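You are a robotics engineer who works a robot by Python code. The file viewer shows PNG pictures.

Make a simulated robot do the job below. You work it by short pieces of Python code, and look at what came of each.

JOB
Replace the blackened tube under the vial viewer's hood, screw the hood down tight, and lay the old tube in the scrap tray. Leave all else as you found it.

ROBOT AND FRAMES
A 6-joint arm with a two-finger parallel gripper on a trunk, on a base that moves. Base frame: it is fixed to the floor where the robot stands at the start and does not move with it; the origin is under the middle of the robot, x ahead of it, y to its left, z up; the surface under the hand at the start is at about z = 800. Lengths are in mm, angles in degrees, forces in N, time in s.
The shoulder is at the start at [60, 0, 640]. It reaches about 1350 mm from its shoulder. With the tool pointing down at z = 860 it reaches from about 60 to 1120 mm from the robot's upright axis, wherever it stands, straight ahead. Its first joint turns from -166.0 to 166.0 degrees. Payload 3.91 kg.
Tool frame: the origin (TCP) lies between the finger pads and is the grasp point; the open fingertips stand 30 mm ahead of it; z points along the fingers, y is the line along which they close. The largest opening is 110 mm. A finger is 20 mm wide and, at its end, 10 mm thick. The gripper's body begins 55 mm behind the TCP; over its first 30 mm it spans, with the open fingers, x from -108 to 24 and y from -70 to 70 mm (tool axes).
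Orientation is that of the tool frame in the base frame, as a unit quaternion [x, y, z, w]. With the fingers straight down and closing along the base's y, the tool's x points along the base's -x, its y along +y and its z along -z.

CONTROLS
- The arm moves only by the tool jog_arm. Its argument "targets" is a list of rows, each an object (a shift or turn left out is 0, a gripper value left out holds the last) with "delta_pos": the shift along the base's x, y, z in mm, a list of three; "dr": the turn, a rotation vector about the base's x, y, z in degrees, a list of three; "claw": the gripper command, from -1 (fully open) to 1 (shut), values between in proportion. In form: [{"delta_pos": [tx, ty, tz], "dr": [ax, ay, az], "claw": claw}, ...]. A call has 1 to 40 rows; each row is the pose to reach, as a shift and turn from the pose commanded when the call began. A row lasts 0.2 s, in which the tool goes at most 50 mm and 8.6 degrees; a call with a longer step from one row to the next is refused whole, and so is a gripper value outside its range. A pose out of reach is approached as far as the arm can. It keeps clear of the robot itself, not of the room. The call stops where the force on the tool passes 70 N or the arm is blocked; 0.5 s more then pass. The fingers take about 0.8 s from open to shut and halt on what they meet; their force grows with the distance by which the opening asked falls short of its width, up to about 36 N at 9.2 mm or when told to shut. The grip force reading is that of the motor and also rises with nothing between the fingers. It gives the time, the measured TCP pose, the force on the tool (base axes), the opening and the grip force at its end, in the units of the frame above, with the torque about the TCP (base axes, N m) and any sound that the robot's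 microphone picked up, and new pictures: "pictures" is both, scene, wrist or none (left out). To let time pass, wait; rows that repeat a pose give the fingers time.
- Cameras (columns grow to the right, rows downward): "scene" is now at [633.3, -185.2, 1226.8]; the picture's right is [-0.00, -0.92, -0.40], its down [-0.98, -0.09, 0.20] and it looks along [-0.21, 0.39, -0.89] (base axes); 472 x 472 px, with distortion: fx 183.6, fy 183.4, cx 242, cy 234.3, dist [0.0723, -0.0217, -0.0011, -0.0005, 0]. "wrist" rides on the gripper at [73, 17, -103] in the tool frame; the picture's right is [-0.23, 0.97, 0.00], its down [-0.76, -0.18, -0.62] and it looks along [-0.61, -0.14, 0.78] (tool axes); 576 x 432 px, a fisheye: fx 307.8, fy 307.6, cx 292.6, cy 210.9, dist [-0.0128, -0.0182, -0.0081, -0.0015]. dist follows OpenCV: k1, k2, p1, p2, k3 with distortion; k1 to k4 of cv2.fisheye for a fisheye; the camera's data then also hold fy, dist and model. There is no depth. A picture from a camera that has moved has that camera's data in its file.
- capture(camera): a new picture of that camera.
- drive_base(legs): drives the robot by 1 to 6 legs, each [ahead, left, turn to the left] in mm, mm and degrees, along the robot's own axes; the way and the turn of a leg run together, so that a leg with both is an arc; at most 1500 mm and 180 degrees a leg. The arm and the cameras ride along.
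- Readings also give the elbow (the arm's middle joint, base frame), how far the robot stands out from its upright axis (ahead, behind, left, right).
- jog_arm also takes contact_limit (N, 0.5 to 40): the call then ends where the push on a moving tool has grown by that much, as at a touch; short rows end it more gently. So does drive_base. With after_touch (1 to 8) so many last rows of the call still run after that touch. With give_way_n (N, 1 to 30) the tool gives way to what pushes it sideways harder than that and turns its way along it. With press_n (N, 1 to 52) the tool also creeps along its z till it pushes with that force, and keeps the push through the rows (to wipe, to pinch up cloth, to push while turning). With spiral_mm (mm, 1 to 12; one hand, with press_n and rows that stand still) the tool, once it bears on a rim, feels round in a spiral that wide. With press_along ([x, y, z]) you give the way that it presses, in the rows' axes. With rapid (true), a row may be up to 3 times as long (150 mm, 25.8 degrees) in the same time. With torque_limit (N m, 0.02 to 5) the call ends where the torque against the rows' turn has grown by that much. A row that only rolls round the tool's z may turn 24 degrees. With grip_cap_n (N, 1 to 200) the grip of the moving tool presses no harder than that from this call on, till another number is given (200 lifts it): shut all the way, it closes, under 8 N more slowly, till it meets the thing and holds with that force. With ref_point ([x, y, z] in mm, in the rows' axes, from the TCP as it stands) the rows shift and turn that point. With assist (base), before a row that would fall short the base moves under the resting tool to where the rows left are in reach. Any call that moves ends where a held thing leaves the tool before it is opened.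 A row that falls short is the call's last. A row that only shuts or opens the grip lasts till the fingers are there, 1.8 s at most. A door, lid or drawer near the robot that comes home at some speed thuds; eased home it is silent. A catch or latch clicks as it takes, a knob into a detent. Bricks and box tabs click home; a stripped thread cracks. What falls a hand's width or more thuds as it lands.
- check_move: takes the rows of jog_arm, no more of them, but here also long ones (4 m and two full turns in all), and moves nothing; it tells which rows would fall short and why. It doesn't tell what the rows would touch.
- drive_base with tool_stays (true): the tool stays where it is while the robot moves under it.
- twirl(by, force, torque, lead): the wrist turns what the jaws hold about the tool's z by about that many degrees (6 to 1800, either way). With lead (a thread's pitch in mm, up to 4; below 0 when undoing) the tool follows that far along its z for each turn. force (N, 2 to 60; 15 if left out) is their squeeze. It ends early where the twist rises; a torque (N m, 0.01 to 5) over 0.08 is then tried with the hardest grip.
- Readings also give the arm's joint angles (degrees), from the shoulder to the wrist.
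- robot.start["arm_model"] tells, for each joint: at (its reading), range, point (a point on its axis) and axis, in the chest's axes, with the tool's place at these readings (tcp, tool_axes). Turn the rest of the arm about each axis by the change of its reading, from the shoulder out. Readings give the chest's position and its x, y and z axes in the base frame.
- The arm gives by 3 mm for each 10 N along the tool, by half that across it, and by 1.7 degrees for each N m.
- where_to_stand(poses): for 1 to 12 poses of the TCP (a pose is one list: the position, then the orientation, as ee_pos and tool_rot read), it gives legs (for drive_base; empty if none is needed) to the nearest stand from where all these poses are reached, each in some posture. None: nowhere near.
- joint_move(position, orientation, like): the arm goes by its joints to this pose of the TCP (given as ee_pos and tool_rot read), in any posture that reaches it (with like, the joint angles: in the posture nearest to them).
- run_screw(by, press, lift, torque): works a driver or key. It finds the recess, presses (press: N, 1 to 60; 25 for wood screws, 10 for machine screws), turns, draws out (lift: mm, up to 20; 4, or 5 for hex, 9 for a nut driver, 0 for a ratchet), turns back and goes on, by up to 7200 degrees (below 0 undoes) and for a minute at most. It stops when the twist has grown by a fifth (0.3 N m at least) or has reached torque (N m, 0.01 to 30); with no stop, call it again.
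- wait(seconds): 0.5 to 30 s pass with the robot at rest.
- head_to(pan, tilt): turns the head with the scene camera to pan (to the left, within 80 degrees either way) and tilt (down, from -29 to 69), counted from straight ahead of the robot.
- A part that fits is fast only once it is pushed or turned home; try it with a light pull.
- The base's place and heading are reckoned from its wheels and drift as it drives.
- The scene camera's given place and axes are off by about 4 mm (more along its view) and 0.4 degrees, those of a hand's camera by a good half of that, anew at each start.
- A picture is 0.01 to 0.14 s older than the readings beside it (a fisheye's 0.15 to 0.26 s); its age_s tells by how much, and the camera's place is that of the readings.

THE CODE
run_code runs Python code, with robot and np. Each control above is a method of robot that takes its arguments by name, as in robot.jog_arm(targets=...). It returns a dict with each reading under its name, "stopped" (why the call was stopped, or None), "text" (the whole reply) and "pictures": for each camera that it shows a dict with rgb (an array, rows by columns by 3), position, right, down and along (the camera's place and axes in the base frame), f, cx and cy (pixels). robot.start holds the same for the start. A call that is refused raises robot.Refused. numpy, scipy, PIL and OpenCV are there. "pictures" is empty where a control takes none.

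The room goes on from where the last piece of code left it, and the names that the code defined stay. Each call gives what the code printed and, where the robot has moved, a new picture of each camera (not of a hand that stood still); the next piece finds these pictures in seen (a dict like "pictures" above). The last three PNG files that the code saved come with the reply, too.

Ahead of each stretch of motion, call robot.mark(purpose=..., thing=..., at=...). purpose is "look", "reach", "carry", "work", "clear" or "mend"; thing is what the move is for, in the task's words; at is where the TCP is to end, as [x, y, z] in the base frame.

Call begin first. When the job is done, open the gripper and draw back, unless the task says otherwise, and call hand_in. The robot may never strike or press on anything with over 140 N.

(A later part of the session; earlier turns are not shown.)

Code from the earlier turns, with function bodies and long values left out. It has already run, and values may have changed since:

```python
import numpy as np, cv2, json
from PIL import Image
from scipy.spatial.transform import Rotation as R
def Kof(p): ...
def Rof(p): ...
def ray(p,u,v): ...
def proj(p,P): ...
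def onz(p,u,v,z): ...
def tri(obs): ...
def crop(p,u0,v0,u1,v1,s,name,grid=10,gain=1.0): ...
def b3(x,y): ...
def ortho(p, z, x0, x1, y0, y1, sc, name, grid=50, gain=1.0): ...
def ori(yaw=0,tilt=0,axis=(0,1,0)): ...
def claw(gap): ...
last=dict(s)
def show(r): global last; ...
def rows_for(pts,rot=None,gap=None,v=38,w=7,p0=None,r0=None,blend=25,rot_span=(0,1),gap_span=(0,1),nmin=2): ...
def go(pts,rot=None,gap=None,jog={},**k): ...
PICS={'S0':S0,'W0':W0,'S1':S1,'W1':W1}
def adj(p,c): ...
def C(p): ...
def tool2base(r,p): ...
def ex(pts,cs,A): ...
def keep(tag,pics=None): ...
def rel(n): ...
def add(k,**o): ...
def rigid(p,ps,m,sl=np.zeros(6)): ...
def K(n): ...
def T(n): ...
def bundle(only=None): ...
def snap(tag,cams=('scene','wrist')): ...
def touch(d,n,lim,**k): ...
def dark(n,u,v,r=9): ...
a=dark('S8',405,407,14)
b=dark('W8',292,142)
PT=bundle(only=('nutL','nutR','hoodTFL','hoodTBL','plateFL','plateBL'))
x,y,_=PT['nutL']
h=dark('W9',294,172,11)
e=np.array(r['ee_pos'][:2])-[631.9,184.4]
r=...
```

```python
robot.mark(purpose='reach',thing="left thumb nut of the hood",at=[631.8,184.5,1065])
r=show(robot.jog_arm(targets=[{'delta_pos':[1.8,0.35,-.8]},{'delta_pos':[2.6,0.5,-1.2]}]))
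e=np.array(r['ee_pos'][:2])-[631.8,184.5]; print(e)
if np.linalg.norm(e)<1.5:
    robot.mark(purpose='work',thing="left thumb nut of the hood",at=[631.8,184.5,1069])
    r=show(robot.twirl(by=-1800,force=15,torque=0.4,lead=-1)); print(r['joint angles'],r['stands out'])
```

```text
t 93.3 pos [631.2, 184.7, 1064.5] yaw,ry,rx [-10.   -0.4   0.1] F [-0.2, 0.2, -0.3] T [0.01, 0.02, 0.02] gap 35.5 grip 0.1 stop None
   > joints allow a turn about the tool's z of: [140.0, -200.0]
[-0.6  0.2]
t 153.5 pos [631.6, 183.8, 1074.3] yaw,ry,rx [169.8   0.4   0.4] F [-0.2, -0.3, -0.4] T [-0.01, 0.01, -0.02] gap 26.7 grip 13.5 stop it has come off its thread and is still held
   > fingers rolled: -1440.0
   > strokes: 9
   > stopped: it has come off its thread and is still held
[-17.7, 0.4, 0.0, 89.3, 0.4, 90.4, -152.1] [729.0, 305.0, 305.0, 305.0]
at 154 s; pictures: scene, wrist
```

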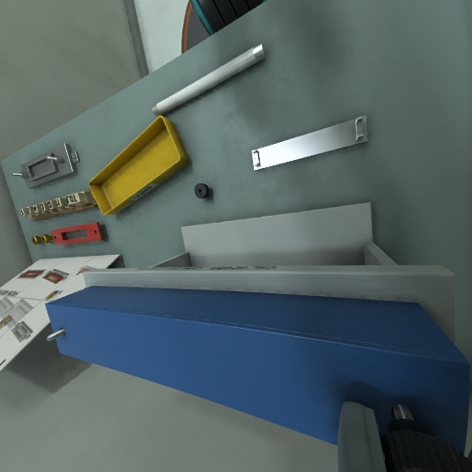

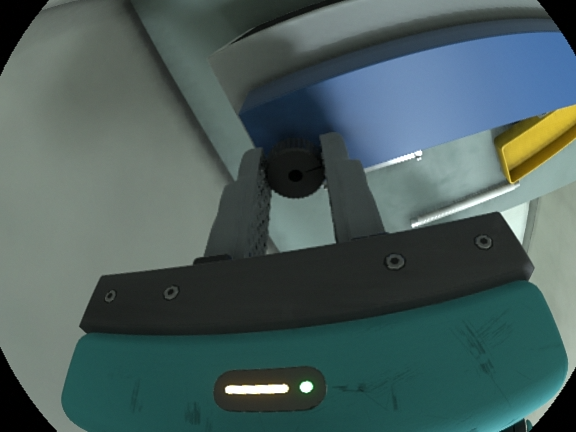

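```python
snap('10'); print(dark('W10',295,176,11))
def plane(p,o,a,b,w,h,sc,gain=1):
    A,B=np.meshgrid(np.arange(0,w,1/sc),np.arange(0,h,1/sc)); P=np.array(o)+A.reshape(-1,1)*np.array(a)+B.reshape(-1,1)*np.array(b)
    uv=proj(p,P).astype(np.float32).reshape(*A.shape,2); return np.clip(cv2.remap(p['rgb'],uv[...,0],uv[...,1],cv2.INTER_CUBIC)*float(gain),0,255).astype(np.uint8)
Image.fromarray(np.vstack([plane(K(n),[588.2,220,1000],[-.0085,-1,0],[0,0,-1],340,40,4,1.5) for n in ('S10','S5','W0')])).save('a.png')
CP=np.array(last['ee_pos']); CR=R.from_quat(last['tool_rot'])
def jog(rows,**k):
    global CP,CR
    r=show(robot.jog_arm(targets=rows,**k))
    if r['stopped'] or 'press_n' in k or 'give_way_n' in k:
        CP=np.array(r['ee_pos']); CR=R.from_quat(r['tool_rot'])
    else:
        d=np.array(rows[-1].get('delta_pos',[0,0,0]),float); q=R.from_rotvec(np.radians(rows[-1].get('dr',[0,0,0])))
        ref=np.array(k.get('ref_point',[0,0,0]),float)
        CP=CP+ref+d-q.apply(ref); CR=q*CR
    print('   cmd',CP.round(1),'err',(np.array(r['ee_pos'])-CP).round(1),np.degrees((R.from_quat(r['tool_rot'])*CR.inv()).as_rotvec()).round(2))
    return r
def go(pts,rot=None,gap=None,opt={},**k): return jog(rows_for(pts,rot,gap,p0=CP,r0=CR,**k),**opt)
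def touch(d,n,lim,**k):
    d=np.array(d,float); return jog([{'delta_pos':(d*(i+1)/n).round(2).tolist()} for i in range(n)],contact_limit=lim,**k)
robot.mark(purpose='carry',thing="left thumb nut of the hood",at=[492,15,835])
r=go([[CP[0],CP[1],1090]],v=6)
r=go([[CP[0],CP[1],1105],[492,40,1100],[492,15,980],[492,15,845]],ori(100),blend=70,rot_span=(.08,.6))
r=touch([0,0,-15],10,2.5)
```

```text
(np.float64(295.24), np.float64(175.35))
t 154.9 pos [632.1, 183.7, 1091.1] yaw,ry,rx [169.8   0.5   0.4] F [0.0, 0.1, -0.8] T [0.01, 0.02, 0.05] gap 26.2 grip 34.4 stop None
   > joints allow a turn about the tool's z of: [320.0, -20.0]
   cmd [ 631.6  183.8 1090. ] err [ 0.5 -0.1  1.1] [0.01 0.11 0.  ]
t 159.6 pos [491.1, 14.2, 846.3] yaw,ry,rx [ 1.004e+02  1.000e-01 -2.000e-01] F [0.5, -0.7, 0.3] T [0.01, -0.01, 0.03] gap 26.2 grip 34.8 stop None
   > joints allow a turn about the tool's z of: [270.0, -70.0]
   cmd [492.  15. 845.] err [-0.9 -0.8  1.3] [-0.25  0.06  0.39]
t 162.2 pos [491.2, 14.4, 832.6] yaw,ry,rx [ 1.004e+02  1.000e-01 -2.000e-01] F [-0.1, -0.6, 0.5] T [0.02, -0.04, -0.01] gap 26.2 grip 34.5 stop stopped in row 10: the force on the tool changed by as much as was asked; the commanded pose now lies on the row's line, as far along as the tool got
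   > joints allow a turn about the tool's z of: [270.0, -70.0]
   > stopped in row 10: the force on the tool changed by as much as was asked; the commanded pose now lies on the row's line, as far along as the tool got
   cmd [491.2  14.4 832.6] err [0. 0. 0.] [0. 0. 0.]
at 162 s; pictures: scene, wrist, a.png
```

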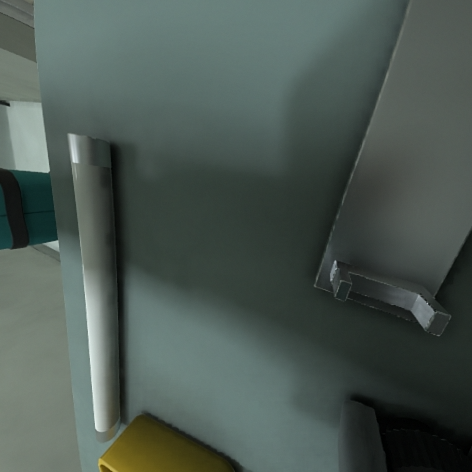

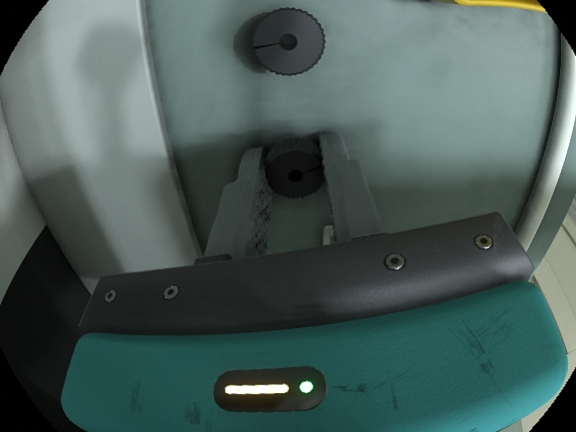

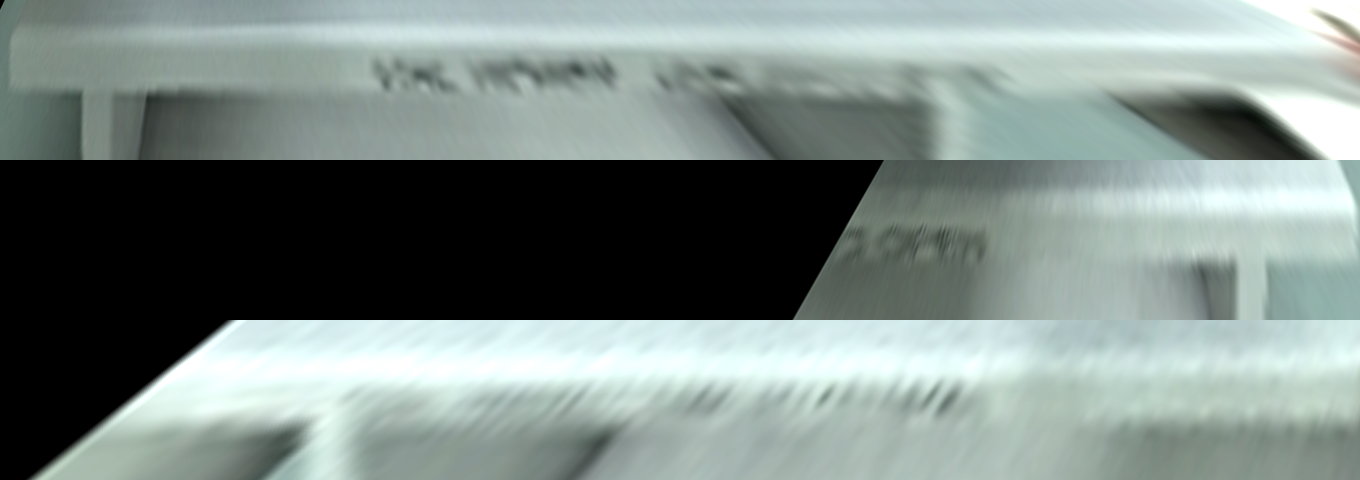

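```python
snap('11'); NUTL_REST=np.array(last['ee_pos'])
crop(PICS['S11'],50,115,135,200,11,'b.png',gain=1.4)
robot.mark(purpose='clear',thing="left thumb nut of the hood",at=[491,15,880])
r=jog([{'claw':claw(44)}])
snap('12',('wrist',))
robot.mark(purpose='reach',thing="vial viewer's hood",at=[630.5,49.2,1034])
r=go([[491,15,975]])
snap('13')
Image.fromarray(plane(K('W13'),[588.2,220,1000],[-.0085,-1,0],[0,0,-1],340,40,4,1.5)).save('a.png')
r=go([[500,20,1105],[630.5,49.2,1105],[630.5,49.2,1075]],ori(89.5),gap=78,blend=60)
snap('14')
Image.fromarray(np.hstack([cv2.resize(PICS['S13']['rgb'],(864,864)),cv2.resize(PICS['W13']['rgb'],None,fx=2,fy=2)])).save('c.png')
```

```text
t 162.7 pos [490.4, 15.0, 833.1] yaw,ry,rx [ 1.004e+02  1.000e-01 -2.000e-01] F [0.2, -0.1, -0.3] T [0.0, -0.03, -0.02] gap 44.2 grip 0.2 stop None
   > mean force: [-0.2, -0.18, -0.09]
   > joints allow a turn about the tool's z of: [270.0, -70.0]
   cmd [491.2  14.4 832.6] err [-0.8  0.6  0.5] [ 0.07  0.09 -0.  ]
t 164.3 pos [491.8, 14.1, 975.7] yaw,ry,rx [ 1.004e+02  1.000e-01 -2.000e-01] F [0.1, -0.3, 0.9] T [0.01, -0.03, 0.01] gap 44.2 grip 0.1 stop None
   > joints allow a turn about the tool's z of: [270.0, -70.0]
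   cmd [491.  15. 975.] err [ 0.8 -0.9  0.7] [ 0.07  0.09 -0.  ]
t 166.8 pos [632.7, 50.0, 1075.2] yaw,ry,rx [89.2 -0.2 -0.1] F [-0.3, 0.0, -0.1] T [0.02, -0.02, -0.03] gap 78.3 grip 0.1 stop None
   > joints allow a turn about the tool's z of: [250.0, -80.0]
   cmd [ 630.5   49.2 1075. ] err [2.2 0.8 0.2] [-0.08 -0.24 -0.31]
at 167 s; pictures: scene, wrist, b.png, a.png
```

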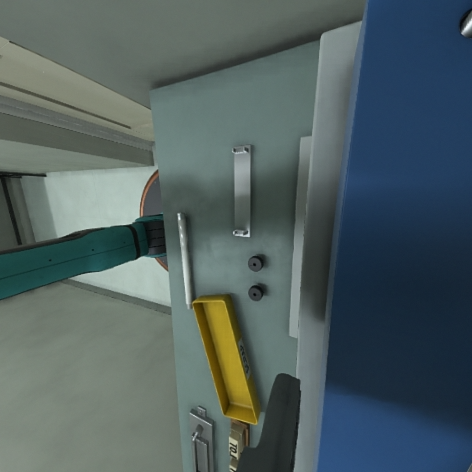

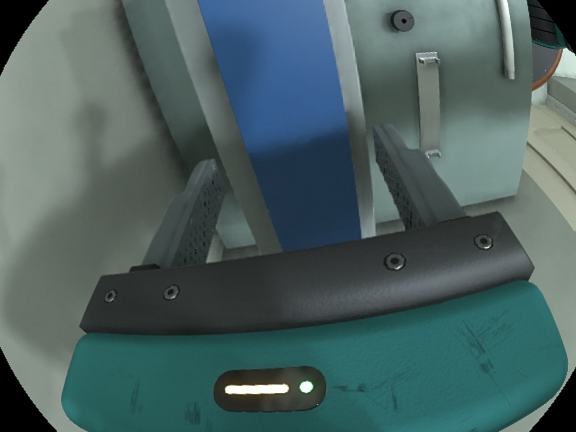

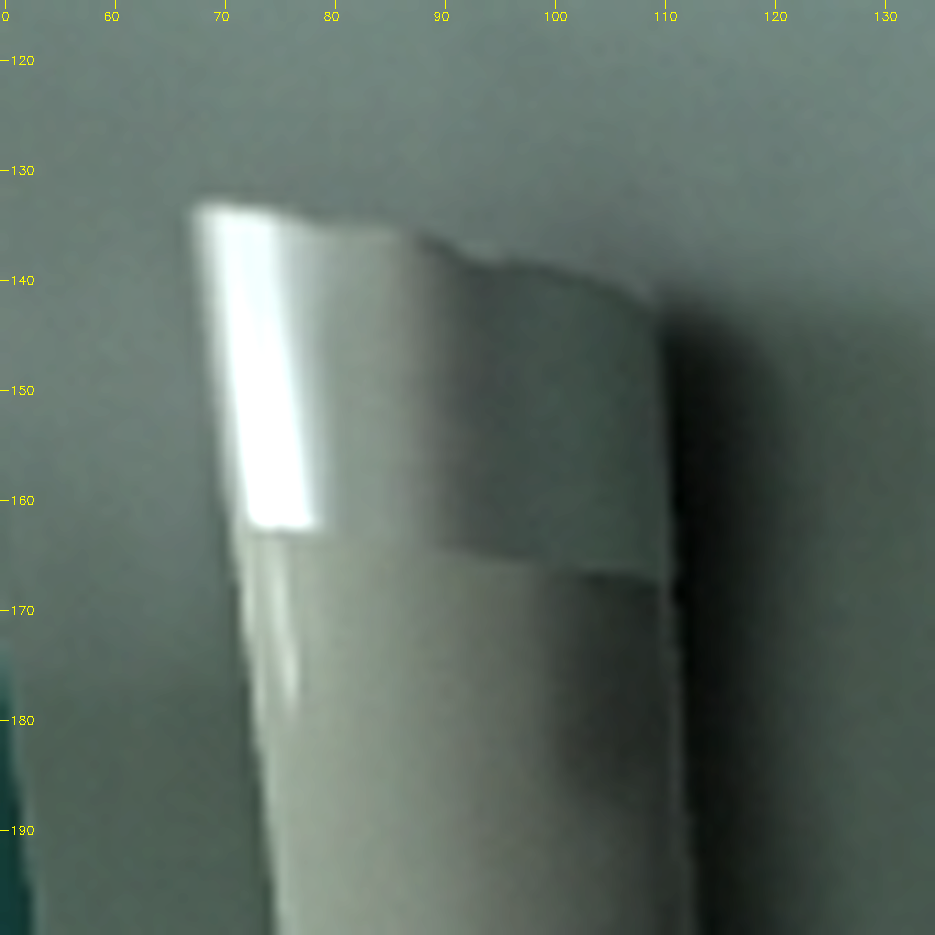

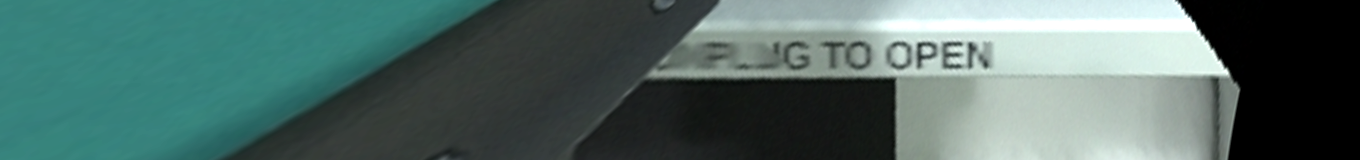

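```python
def ease(p,rot=None,gap=None,n=6,**k):
    d=np.array(p,float)-CP; rv=np.zeros(3) if rot is None else np.degrees((rot*CR.inv()).as_rotvec()); rows=[]
    for i in range(1,n+1):
        t=i/n; f=t*t*(3-2*t); row={'delta_pos':(d*f).round(2).tolist(),'dr':(rv*f).round(3).tolist()}
        if gap is not None: row['claw']=claw(gap)
        rows.append(row)
    return jog(rows,**k)
r=ease([630.2,49.0,1034],ori(89.7),n=7)
snap('15')
ortho(K('W15'),1029.8,580,680,-40,100,8,'a.png',grid=10)
```

```text
t 168.6 pos [630.4, 49.0, 1035.1] yaw,ry,rx [89.4 -0.1 -0.1] F [-0.5, 0.1, -0.1] T [0.02, -0.03, -0.01] gap 78.3 grip 0.2 stop None
   > joints allow a turn about the tool's z of: [250.0, -80.0]
   cmd [ 630.2   49.  1034. ] err [0.2 0.  1.1] [-0.08 -0.08 -0.27]
at 169 s; pictures: scene, wrist, a.png
```

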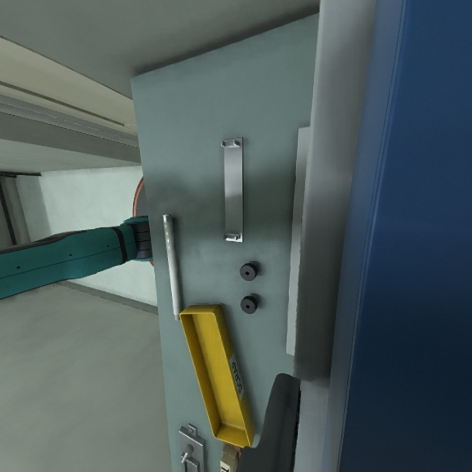

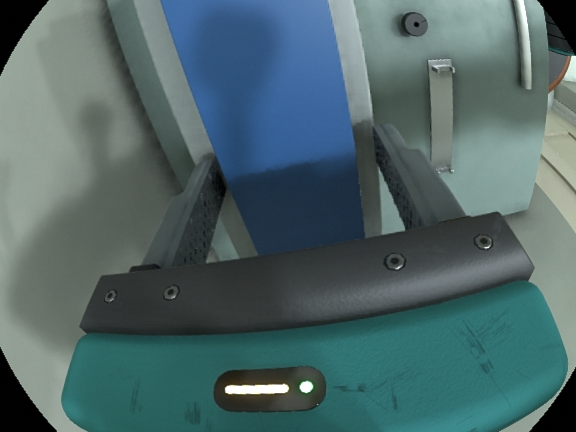

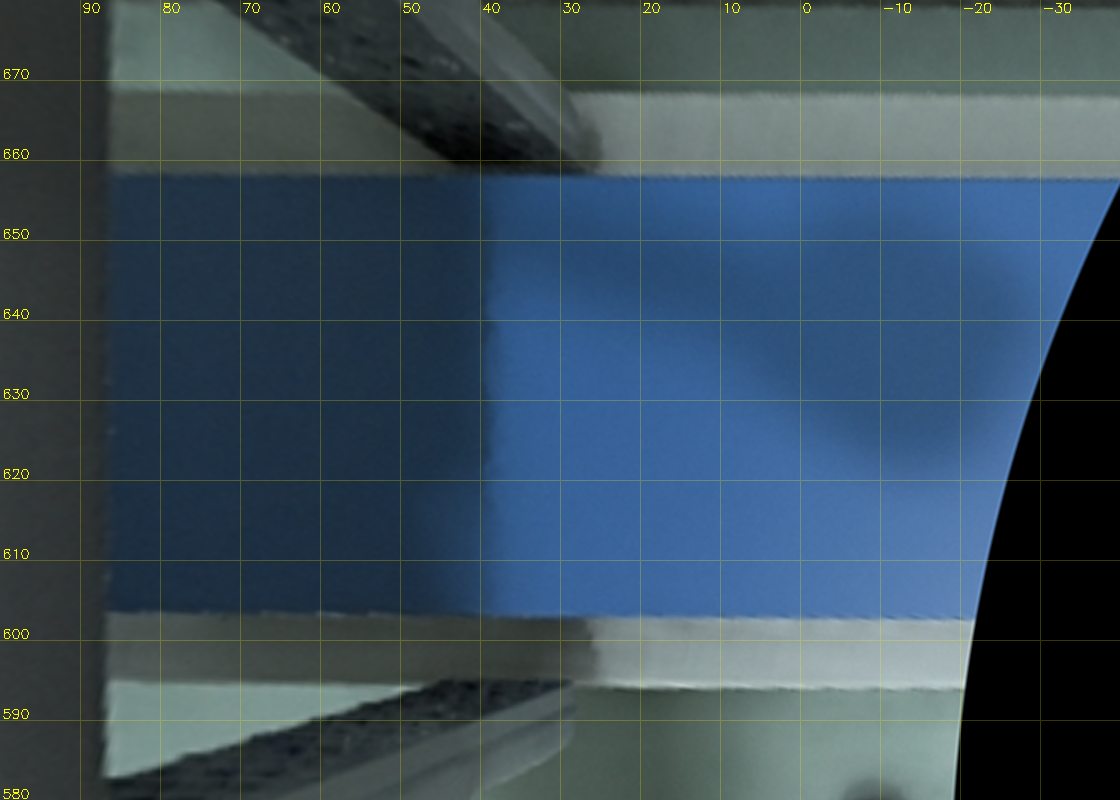

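```python
r=jog([{'claw':1}]); HOOD_GRIP=dict(last); HOOD_CMD=(CP.copy(),CR)
snap('16')
robot.mark(purpose='carry',thing="vial viewer's hood",at=[398,155,847])
r=touch([0,0,18],6,12)
if not r['stopped']:
    r=go([[CP[0],CP[1],1108]],v=16)
snap('17')
ortho(K('S15'),800,250,600,-380,340,2,'a.png')
```

```text
t 169.5 pos [630.3, 49.3, 1035.2] yaw,ry,rx [89.4 -0.1 -0.1] F [0.4, -0.3, 1.3] T [0.01, -0.06, -0.01] gap 55.7 grip 35.6 stop None
   > mean force: [-0.35, -0.37, 0.46]
   > joints allow a turn about the tool's z of: [250.0, -80.0]
   cmd [ 630.2   49.  1034. ] err [0.1 0.3 1.2] [-0.08 -0.08 -0.27]
t 171.2 pos [630.9, 49.0, 1053.1] yaw,ry,rx [89.4 -0.1 -0.1] F [-1.3, -0.1, -1.5] T [-0.03, 0.0, 0.0] gap 55.7 grip 36.0 stop None
   > joints allow a turn about the tool's z of: [250.0, -80.0]
   cmd [ 630.2   49.  1052. ] err [0.7 0.  1.1] [-0.08 -0.08 -0.27]
t 172.9 pos [632.3, 48.5, 1109.4] yaw,ry,rx [89.4 -0.1 -0.1] F [0.5, 0.3, -1.0] T [0.02, 0.05, 0.02] gap 55.7 grip 36.2 stop None
   > joints allow a turn about the tool's z of: [250.0, -80.0]
   cmd [ 630.2   49.  1108. ] err [ 2.1 -0.5  1.4] [-0.08 -0.08 -0.27]
at 173 s; pictures: scene, wrist, a.png
```

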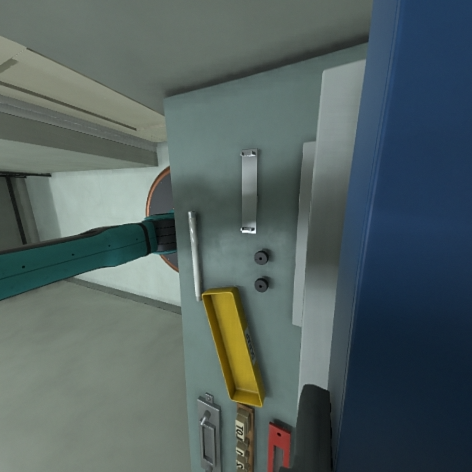

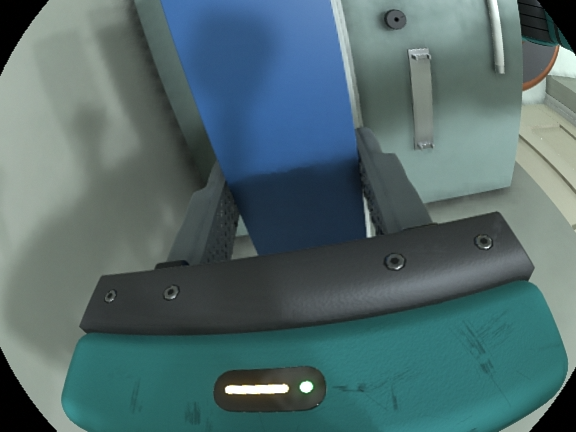

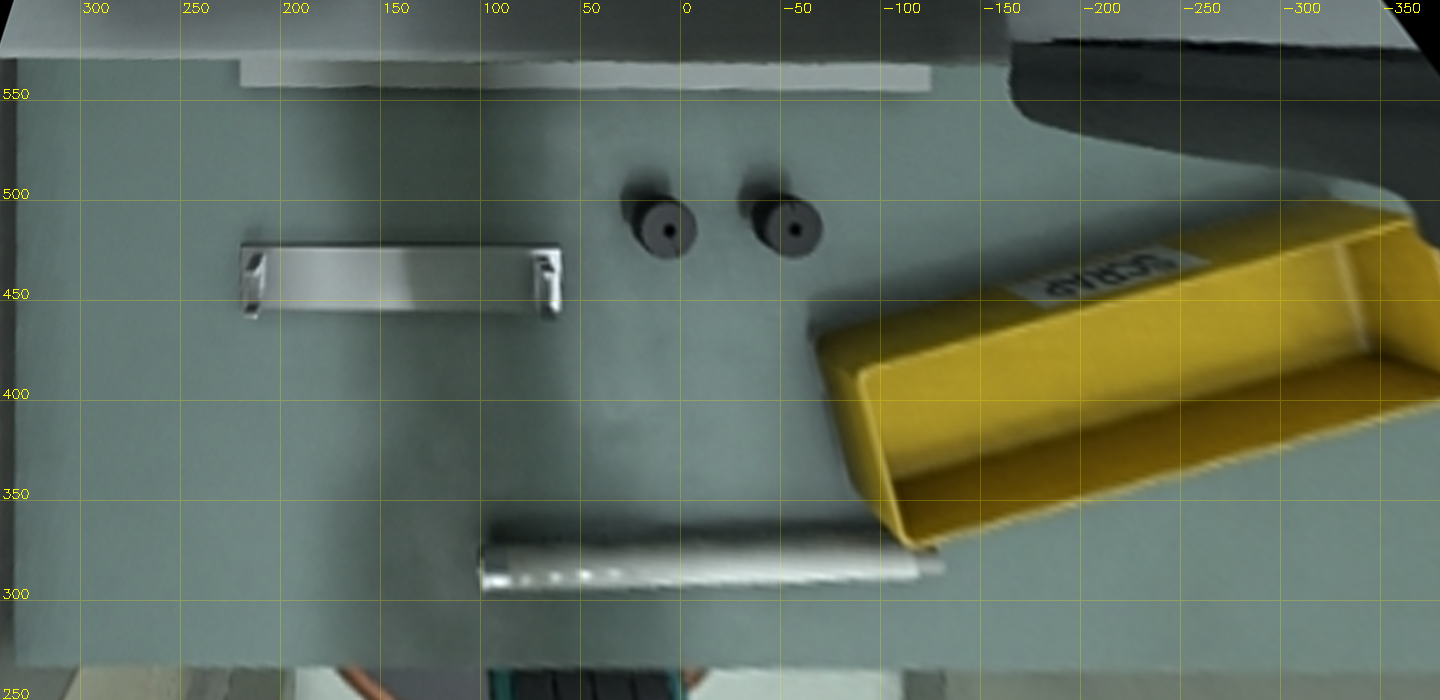

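```python
r=go([[520,98,1108]])
snap('18')
crop(PICS['W18'],0,0,290,330,4,'a.png',grid=20,gain=1.2)
```

```text
t 174.5 pos [523.1, 97.2, 1107.9] yaw,ry,rx [89.4 -0.1 -0.1] F [-0.8, -0.5, -2.7] T [0.01, -0.01, 0.01] gap 55.7 grip 36.0 stop None
   > joints allow a turn about the tool's z of: [250.0, -90.0]
   cmd [ 520.   98. 1108.] err [ 3.1 -0.8 -0.1] [-0.08 -0.08 -0.27]
at 175 s; pictures: scene, wrist, a.png
```

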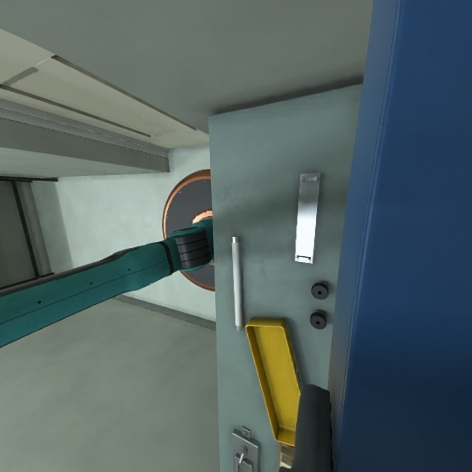

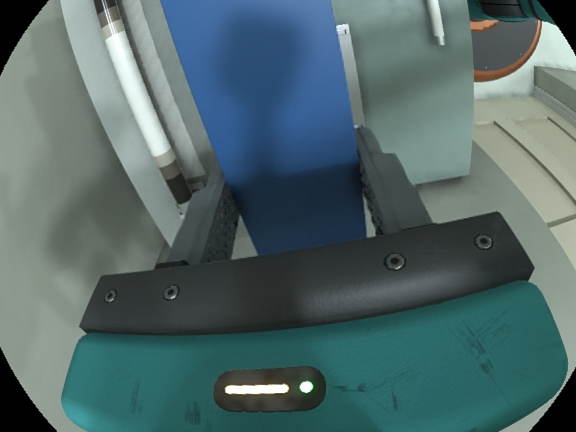

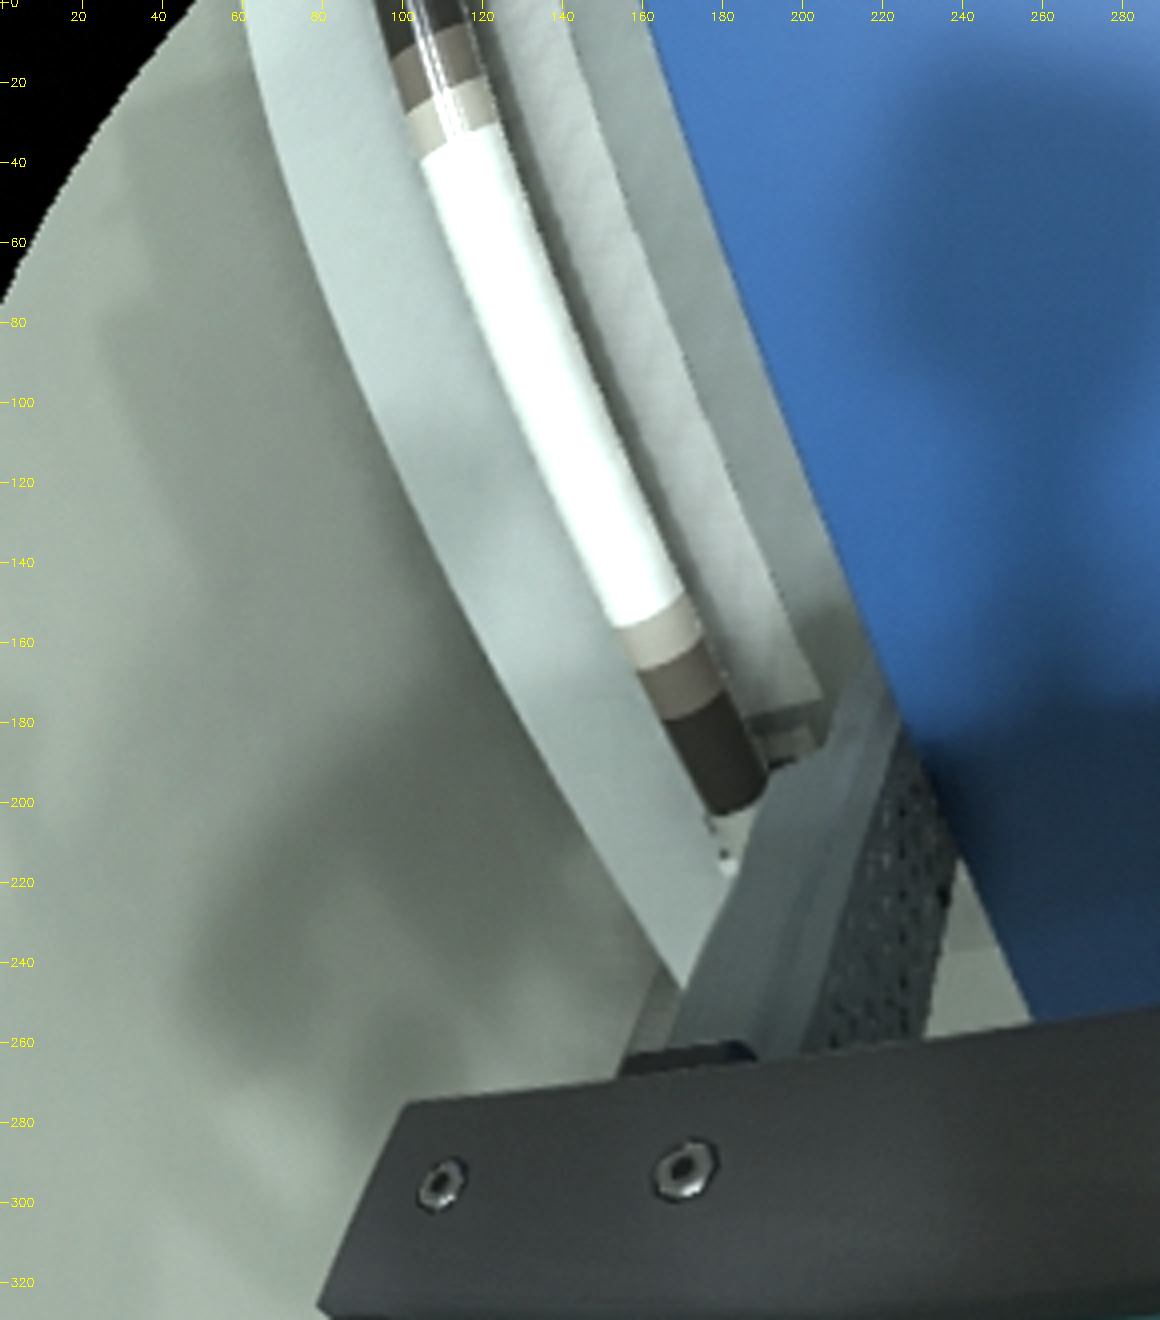

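```python
r=go([[398,152,1040],[398,152,858]],blend=70)
r=touch([0,0,-15],10,3)
snap('19')
```

```text
t 177.3 pos [397.9, 153.7, 858.9] yaw,ry,rx [89.4 -0.1 -0.1] F [0.9, 0.3, -0.6] T [0.0, 0.01, 0.0] gap 55.7 grip 36.3 stop None
   > joints allow a turn about the tool's z of: [230.0, -100.0]
   cmd [398. 152. 858.] err [-0.1  1.7  0.9] [-0.08 -0.08 -0.27]
t 180.1 pos [397.5, 151.2, 844.9] yaw,ry,rx [89.4 -0.1 -0.1] F [-0.4, -0.5, -0.4] T [0.29, 0.0, 0.07] gap 55.7 grip 35.9 stop stopped in row 10: the force on the tool changed by as much as was asked; the commanded pose now lies on the row's line, as far along as the tool got
   > joints allow a turn about the tool's z of: [230.0, -100.0]
   > stopped in row 10: the force on the tool changed by as much as was asked; the commanded pose now lies on the row's line, as far along as the tool got
   cmd [397.5 151.2 844.9] err [0. 0. 0.] [0. 0. 0.]
at 180 s; pictures: scene, wrist
```

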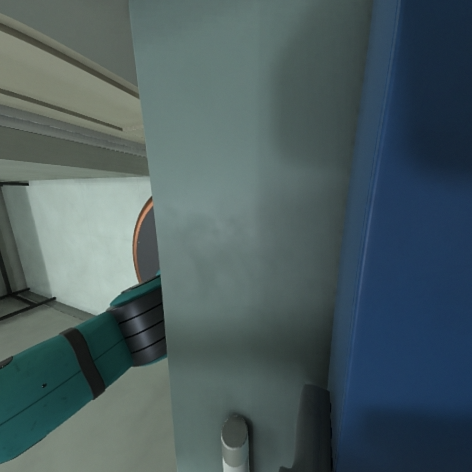

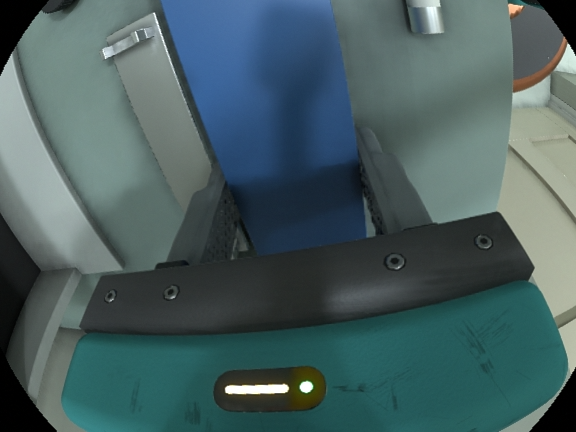

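```python
HOOD_REST=dict(last)
a=crop(PICS['S19'],205,400,265,472,11,'a.png',gain=1.6); b=crop(PICS['W19'],395,0,455,72,11,'a.png',gain=1.2)
Image.fromarray(np.hstack([a,b])).save('a.png')
robot.mark(purpose='clear',thing="vial viewer's hood",at=[397.5,151.2,900])
r=jog([{'claw':claw(70)}]); snap('20')
robot.mark(purpose='reach',thing="blackened tube",at=[630.5,49,1030])
r=go([[397.5,151.2,960],[470,110,1135],[630.5,49,1135],[630.5,49,1115]],gap=40,gap_span=(.3,1),blend=70)
snap('21')
```

```text
t 180.7 pos [399.6, 152.7, 846.0] yaw,ry,rx [89.4 -0.1 -0.1] F [0.3, -0.4, 0.4] T [0.01, -0.02, 0.03] gap 69.9 grip 0.1 stop None
   > mean force: [0.07, 0.04, -0.17]
   > joints allow a turn about the tool's z of: [230.0, -100.0]
   cmd [397.5 151.2 844.9] err [2.1 1.5 1.1] [0. 0. 0.]
t 184.3 pos [633.5, 50.8, 1113.6] yaw,ry,rx [89.5 -0.1  0.1] F [-0.3, -0.2, 0.1] T [-0.04, -0.02, 0.0] gap 39.7 grip 0.1 stop None
   > joints allow a turn about the tool's z of: [250.0, -80.0]
   cmd [ 630.5   49.  1115. ] err [ 3.   1.8 -1.4] [ 0.16 -0.    0.08]
at 184 s; pictures: scene, wrist, a.png
```

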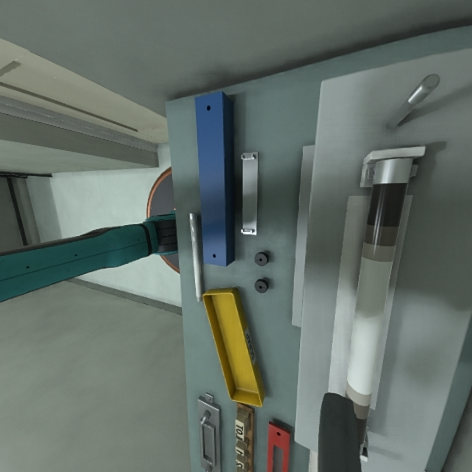

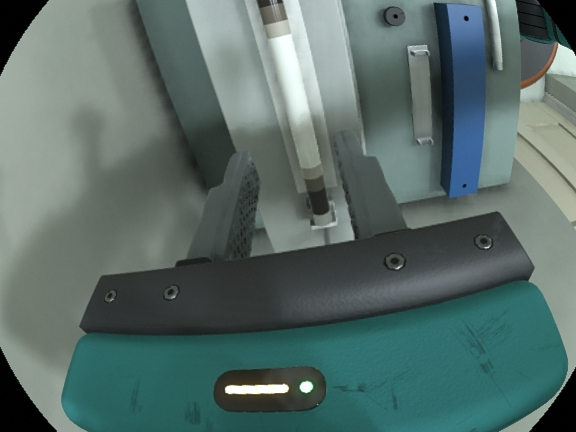

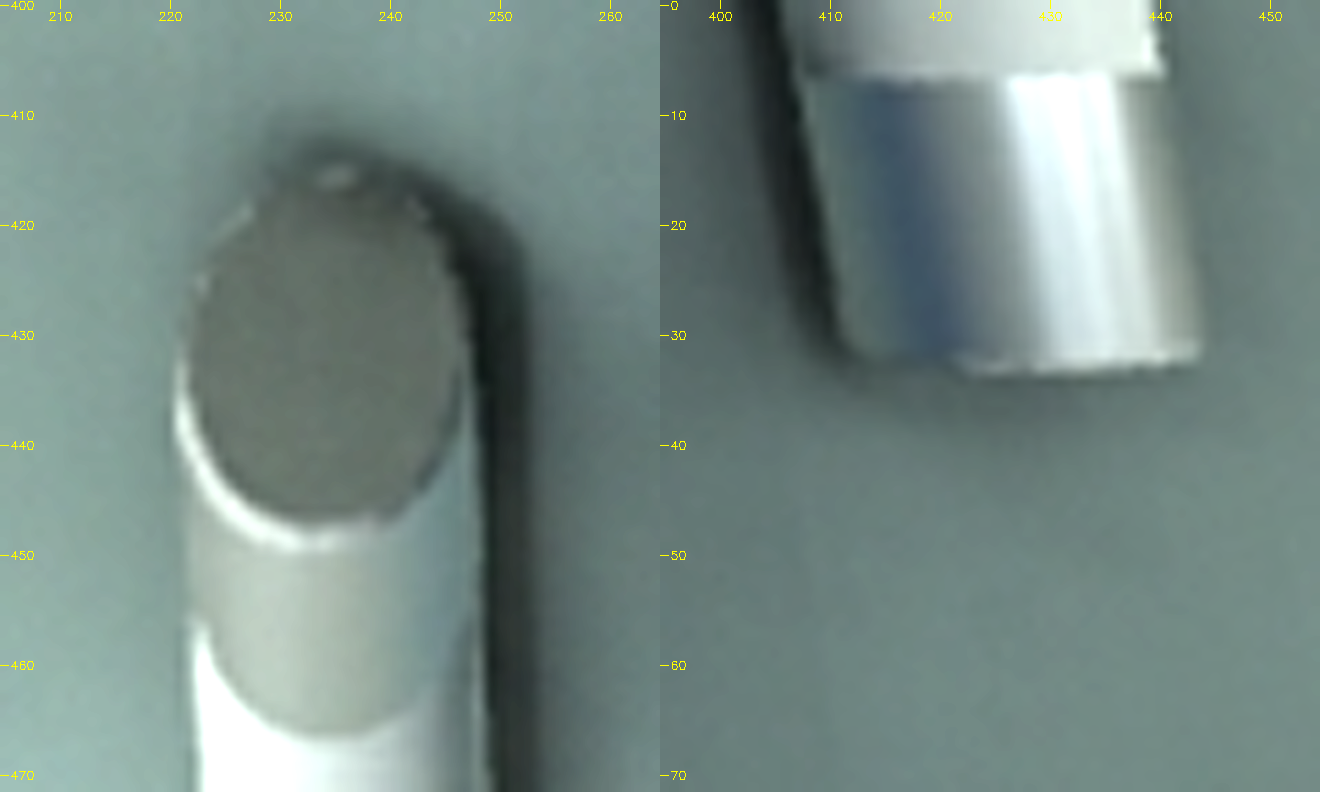

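```python
crop(PICS['S21'],340,125,450,215,12,'a.png',gain=1.4); crop(PICS['W21'],290,175,355,250,15,'b.png',gain=1.2,grid=5); crop(PICS['S21'],325,390,400,472,14,'c.png',gain=1.4,grid=5)
```

```text
at 184 s; pictures: a.png, b.png, c.png
```

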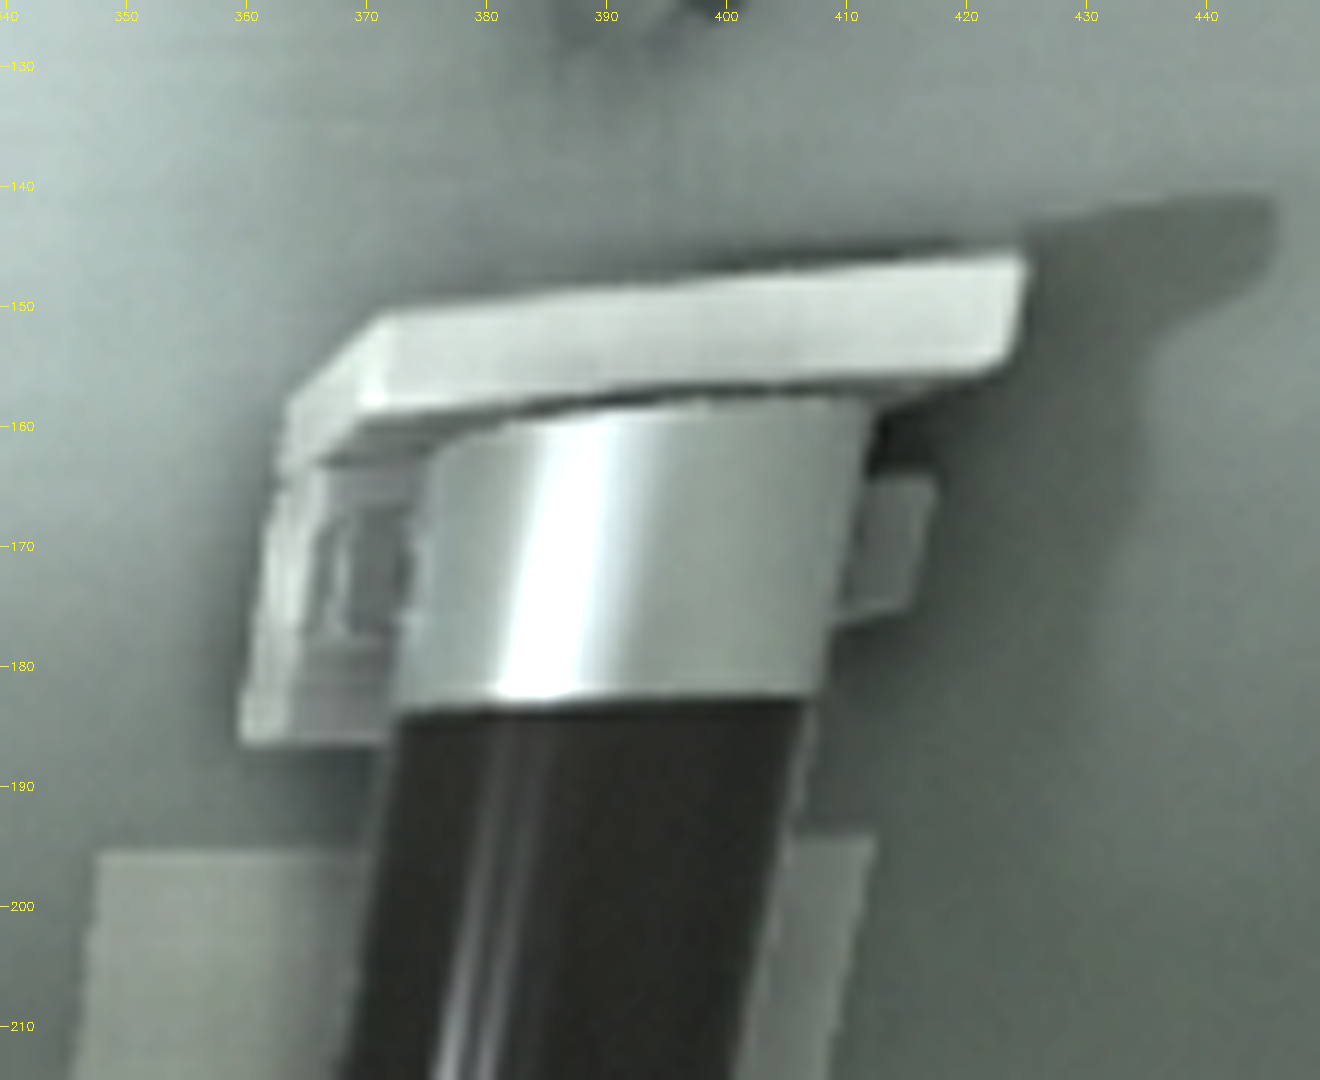

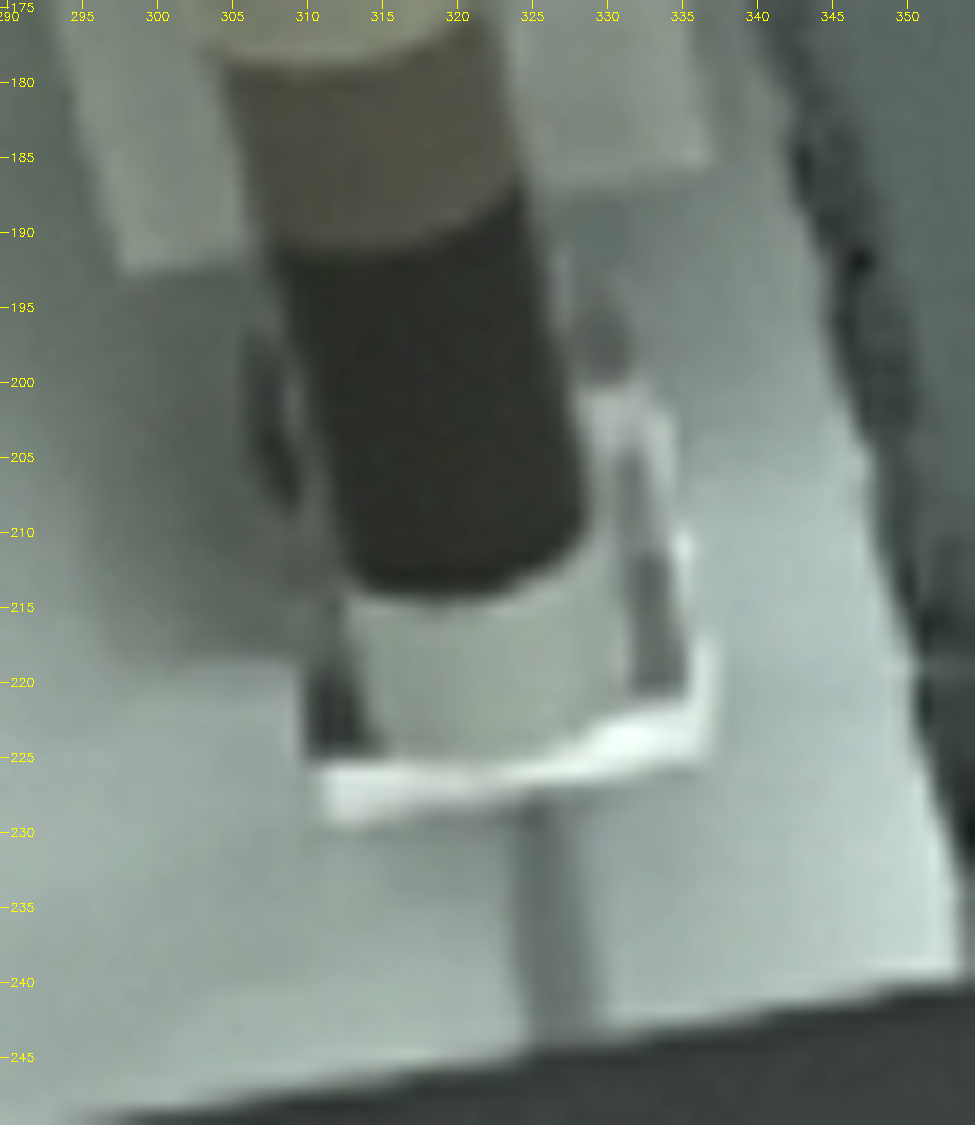

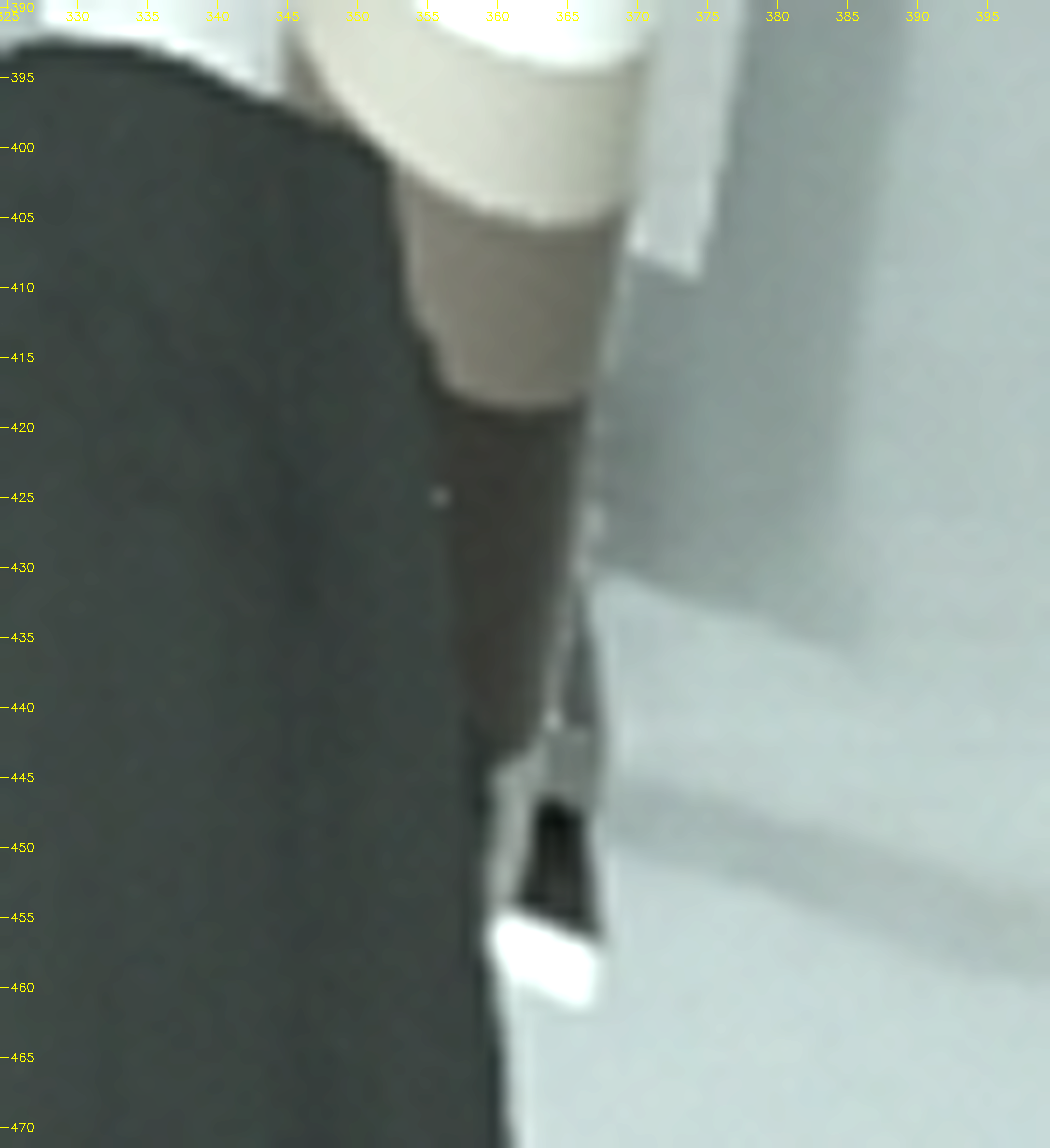

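```python
add('eL_fo',S21=(371.5,150.5),W21=(336.5,225.3)); add('eL_bo',S21=(425,145.3),W21=(311.3,229.6))
add('eL_bi',S21=(423.5,154.6),W21=(310.6,225.3)); add('eL_fi',S21=(369.5,159),W21=(335.7,221))
add('win_fl',S21=(347.5,195.3),W21=(336.8,185.7)); add('win_bl',S21=(412.5,194),W21=(297.7,192.8))
PT=bundle(only=('eL_fo','eL_bo','eL_bi','eL_fi','win_fl','win_bl','nutL','nutR'))
ze=np.mean([PT[k][2] for k in ('eL_fo','eL_bo','eL_bi','eL_fi')])
print('right plate inner/outer back',onz(K('S21'),367.3,457,ze),onz(K('S21'),366.6,461.8,ze),'win br',onz(K('S21'),374.5,409.7,988))
a=ortho(K('S21'),1006,595,670,-80,180,6,None,10,1.3); b=ortho(K('W21'),1006,595,670,-80,180,6,None,10,1.1)
Image.fromarray(np.vstack([a,b])).save('a.png')
crop(PICS['S21'],300,50,460,140,9,'b.png',gain=1.3)
```

```text
S [-86.92  35.93 -39.89 -27.82  -8.97 -90.87] W [  70.92   15.46 -103.47  -27.37  -34.36   98.57] cost 44.4
nutR [ 629.4  -86.3 1050.4] [0.3 0.3 0.5] {'S0': [0.6, -0.1], 'S1': [0.6, 0.0], 'W1': [0.5, -0.9], 'W2': [0.5, 0.2]}
nutL [ 631.6  184.7 1050.2] [0.4 0.4 0.5] {'S0': [0.2, -0.1], 'S1': [-0.3, -0.1], 'S8': [-0.4, 0.0], 'W8': [-0.9, 0.2]}
eL_fo [ 621.   162.8 1012.8] [0.5 0.6 1.1] {'S21': [0.1, -0.0], 'W21': [0.1, -0.0]}
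eL_bo [ 644.2  162.7 1012.9] [0.6 0.6 1.1] {'S21': [-0.2, 0.0], 'W21': [-0.3, 0.2]}
eL_bi [ 644.4  158.1 1012.5] [0.6 0.6 1.2] {'S21': [-0.4, 0.0], 'W21': [-0.9, 0.5]}
eL_fi [ 620.8  158.3 1012. ] [0.5 0.6 1.1] {'S21': [0.1, -0.0], 'W21': [0.3, -0.1]}
win_fl [614.1 137.2 989.3] [0.5 0.6 1.2] {'S21': [0.2, -0.0], 'W21': [0.2, -0.1]}
win_bl [650.7 137.3 988.9] [0.6 0.6 1.1] {'S21': [-0.2, 0.0], 'W21': [-0.4, 0.2]}
right plate inner/outer back [ 642.53664968  -63.48928989 1012.55842897] [ 642.64898422  -68.55846904 1012.55842897] win br [649.80730553 -44.56566354 988.        ]
at 184 s; pictures: a.png, b.png
```

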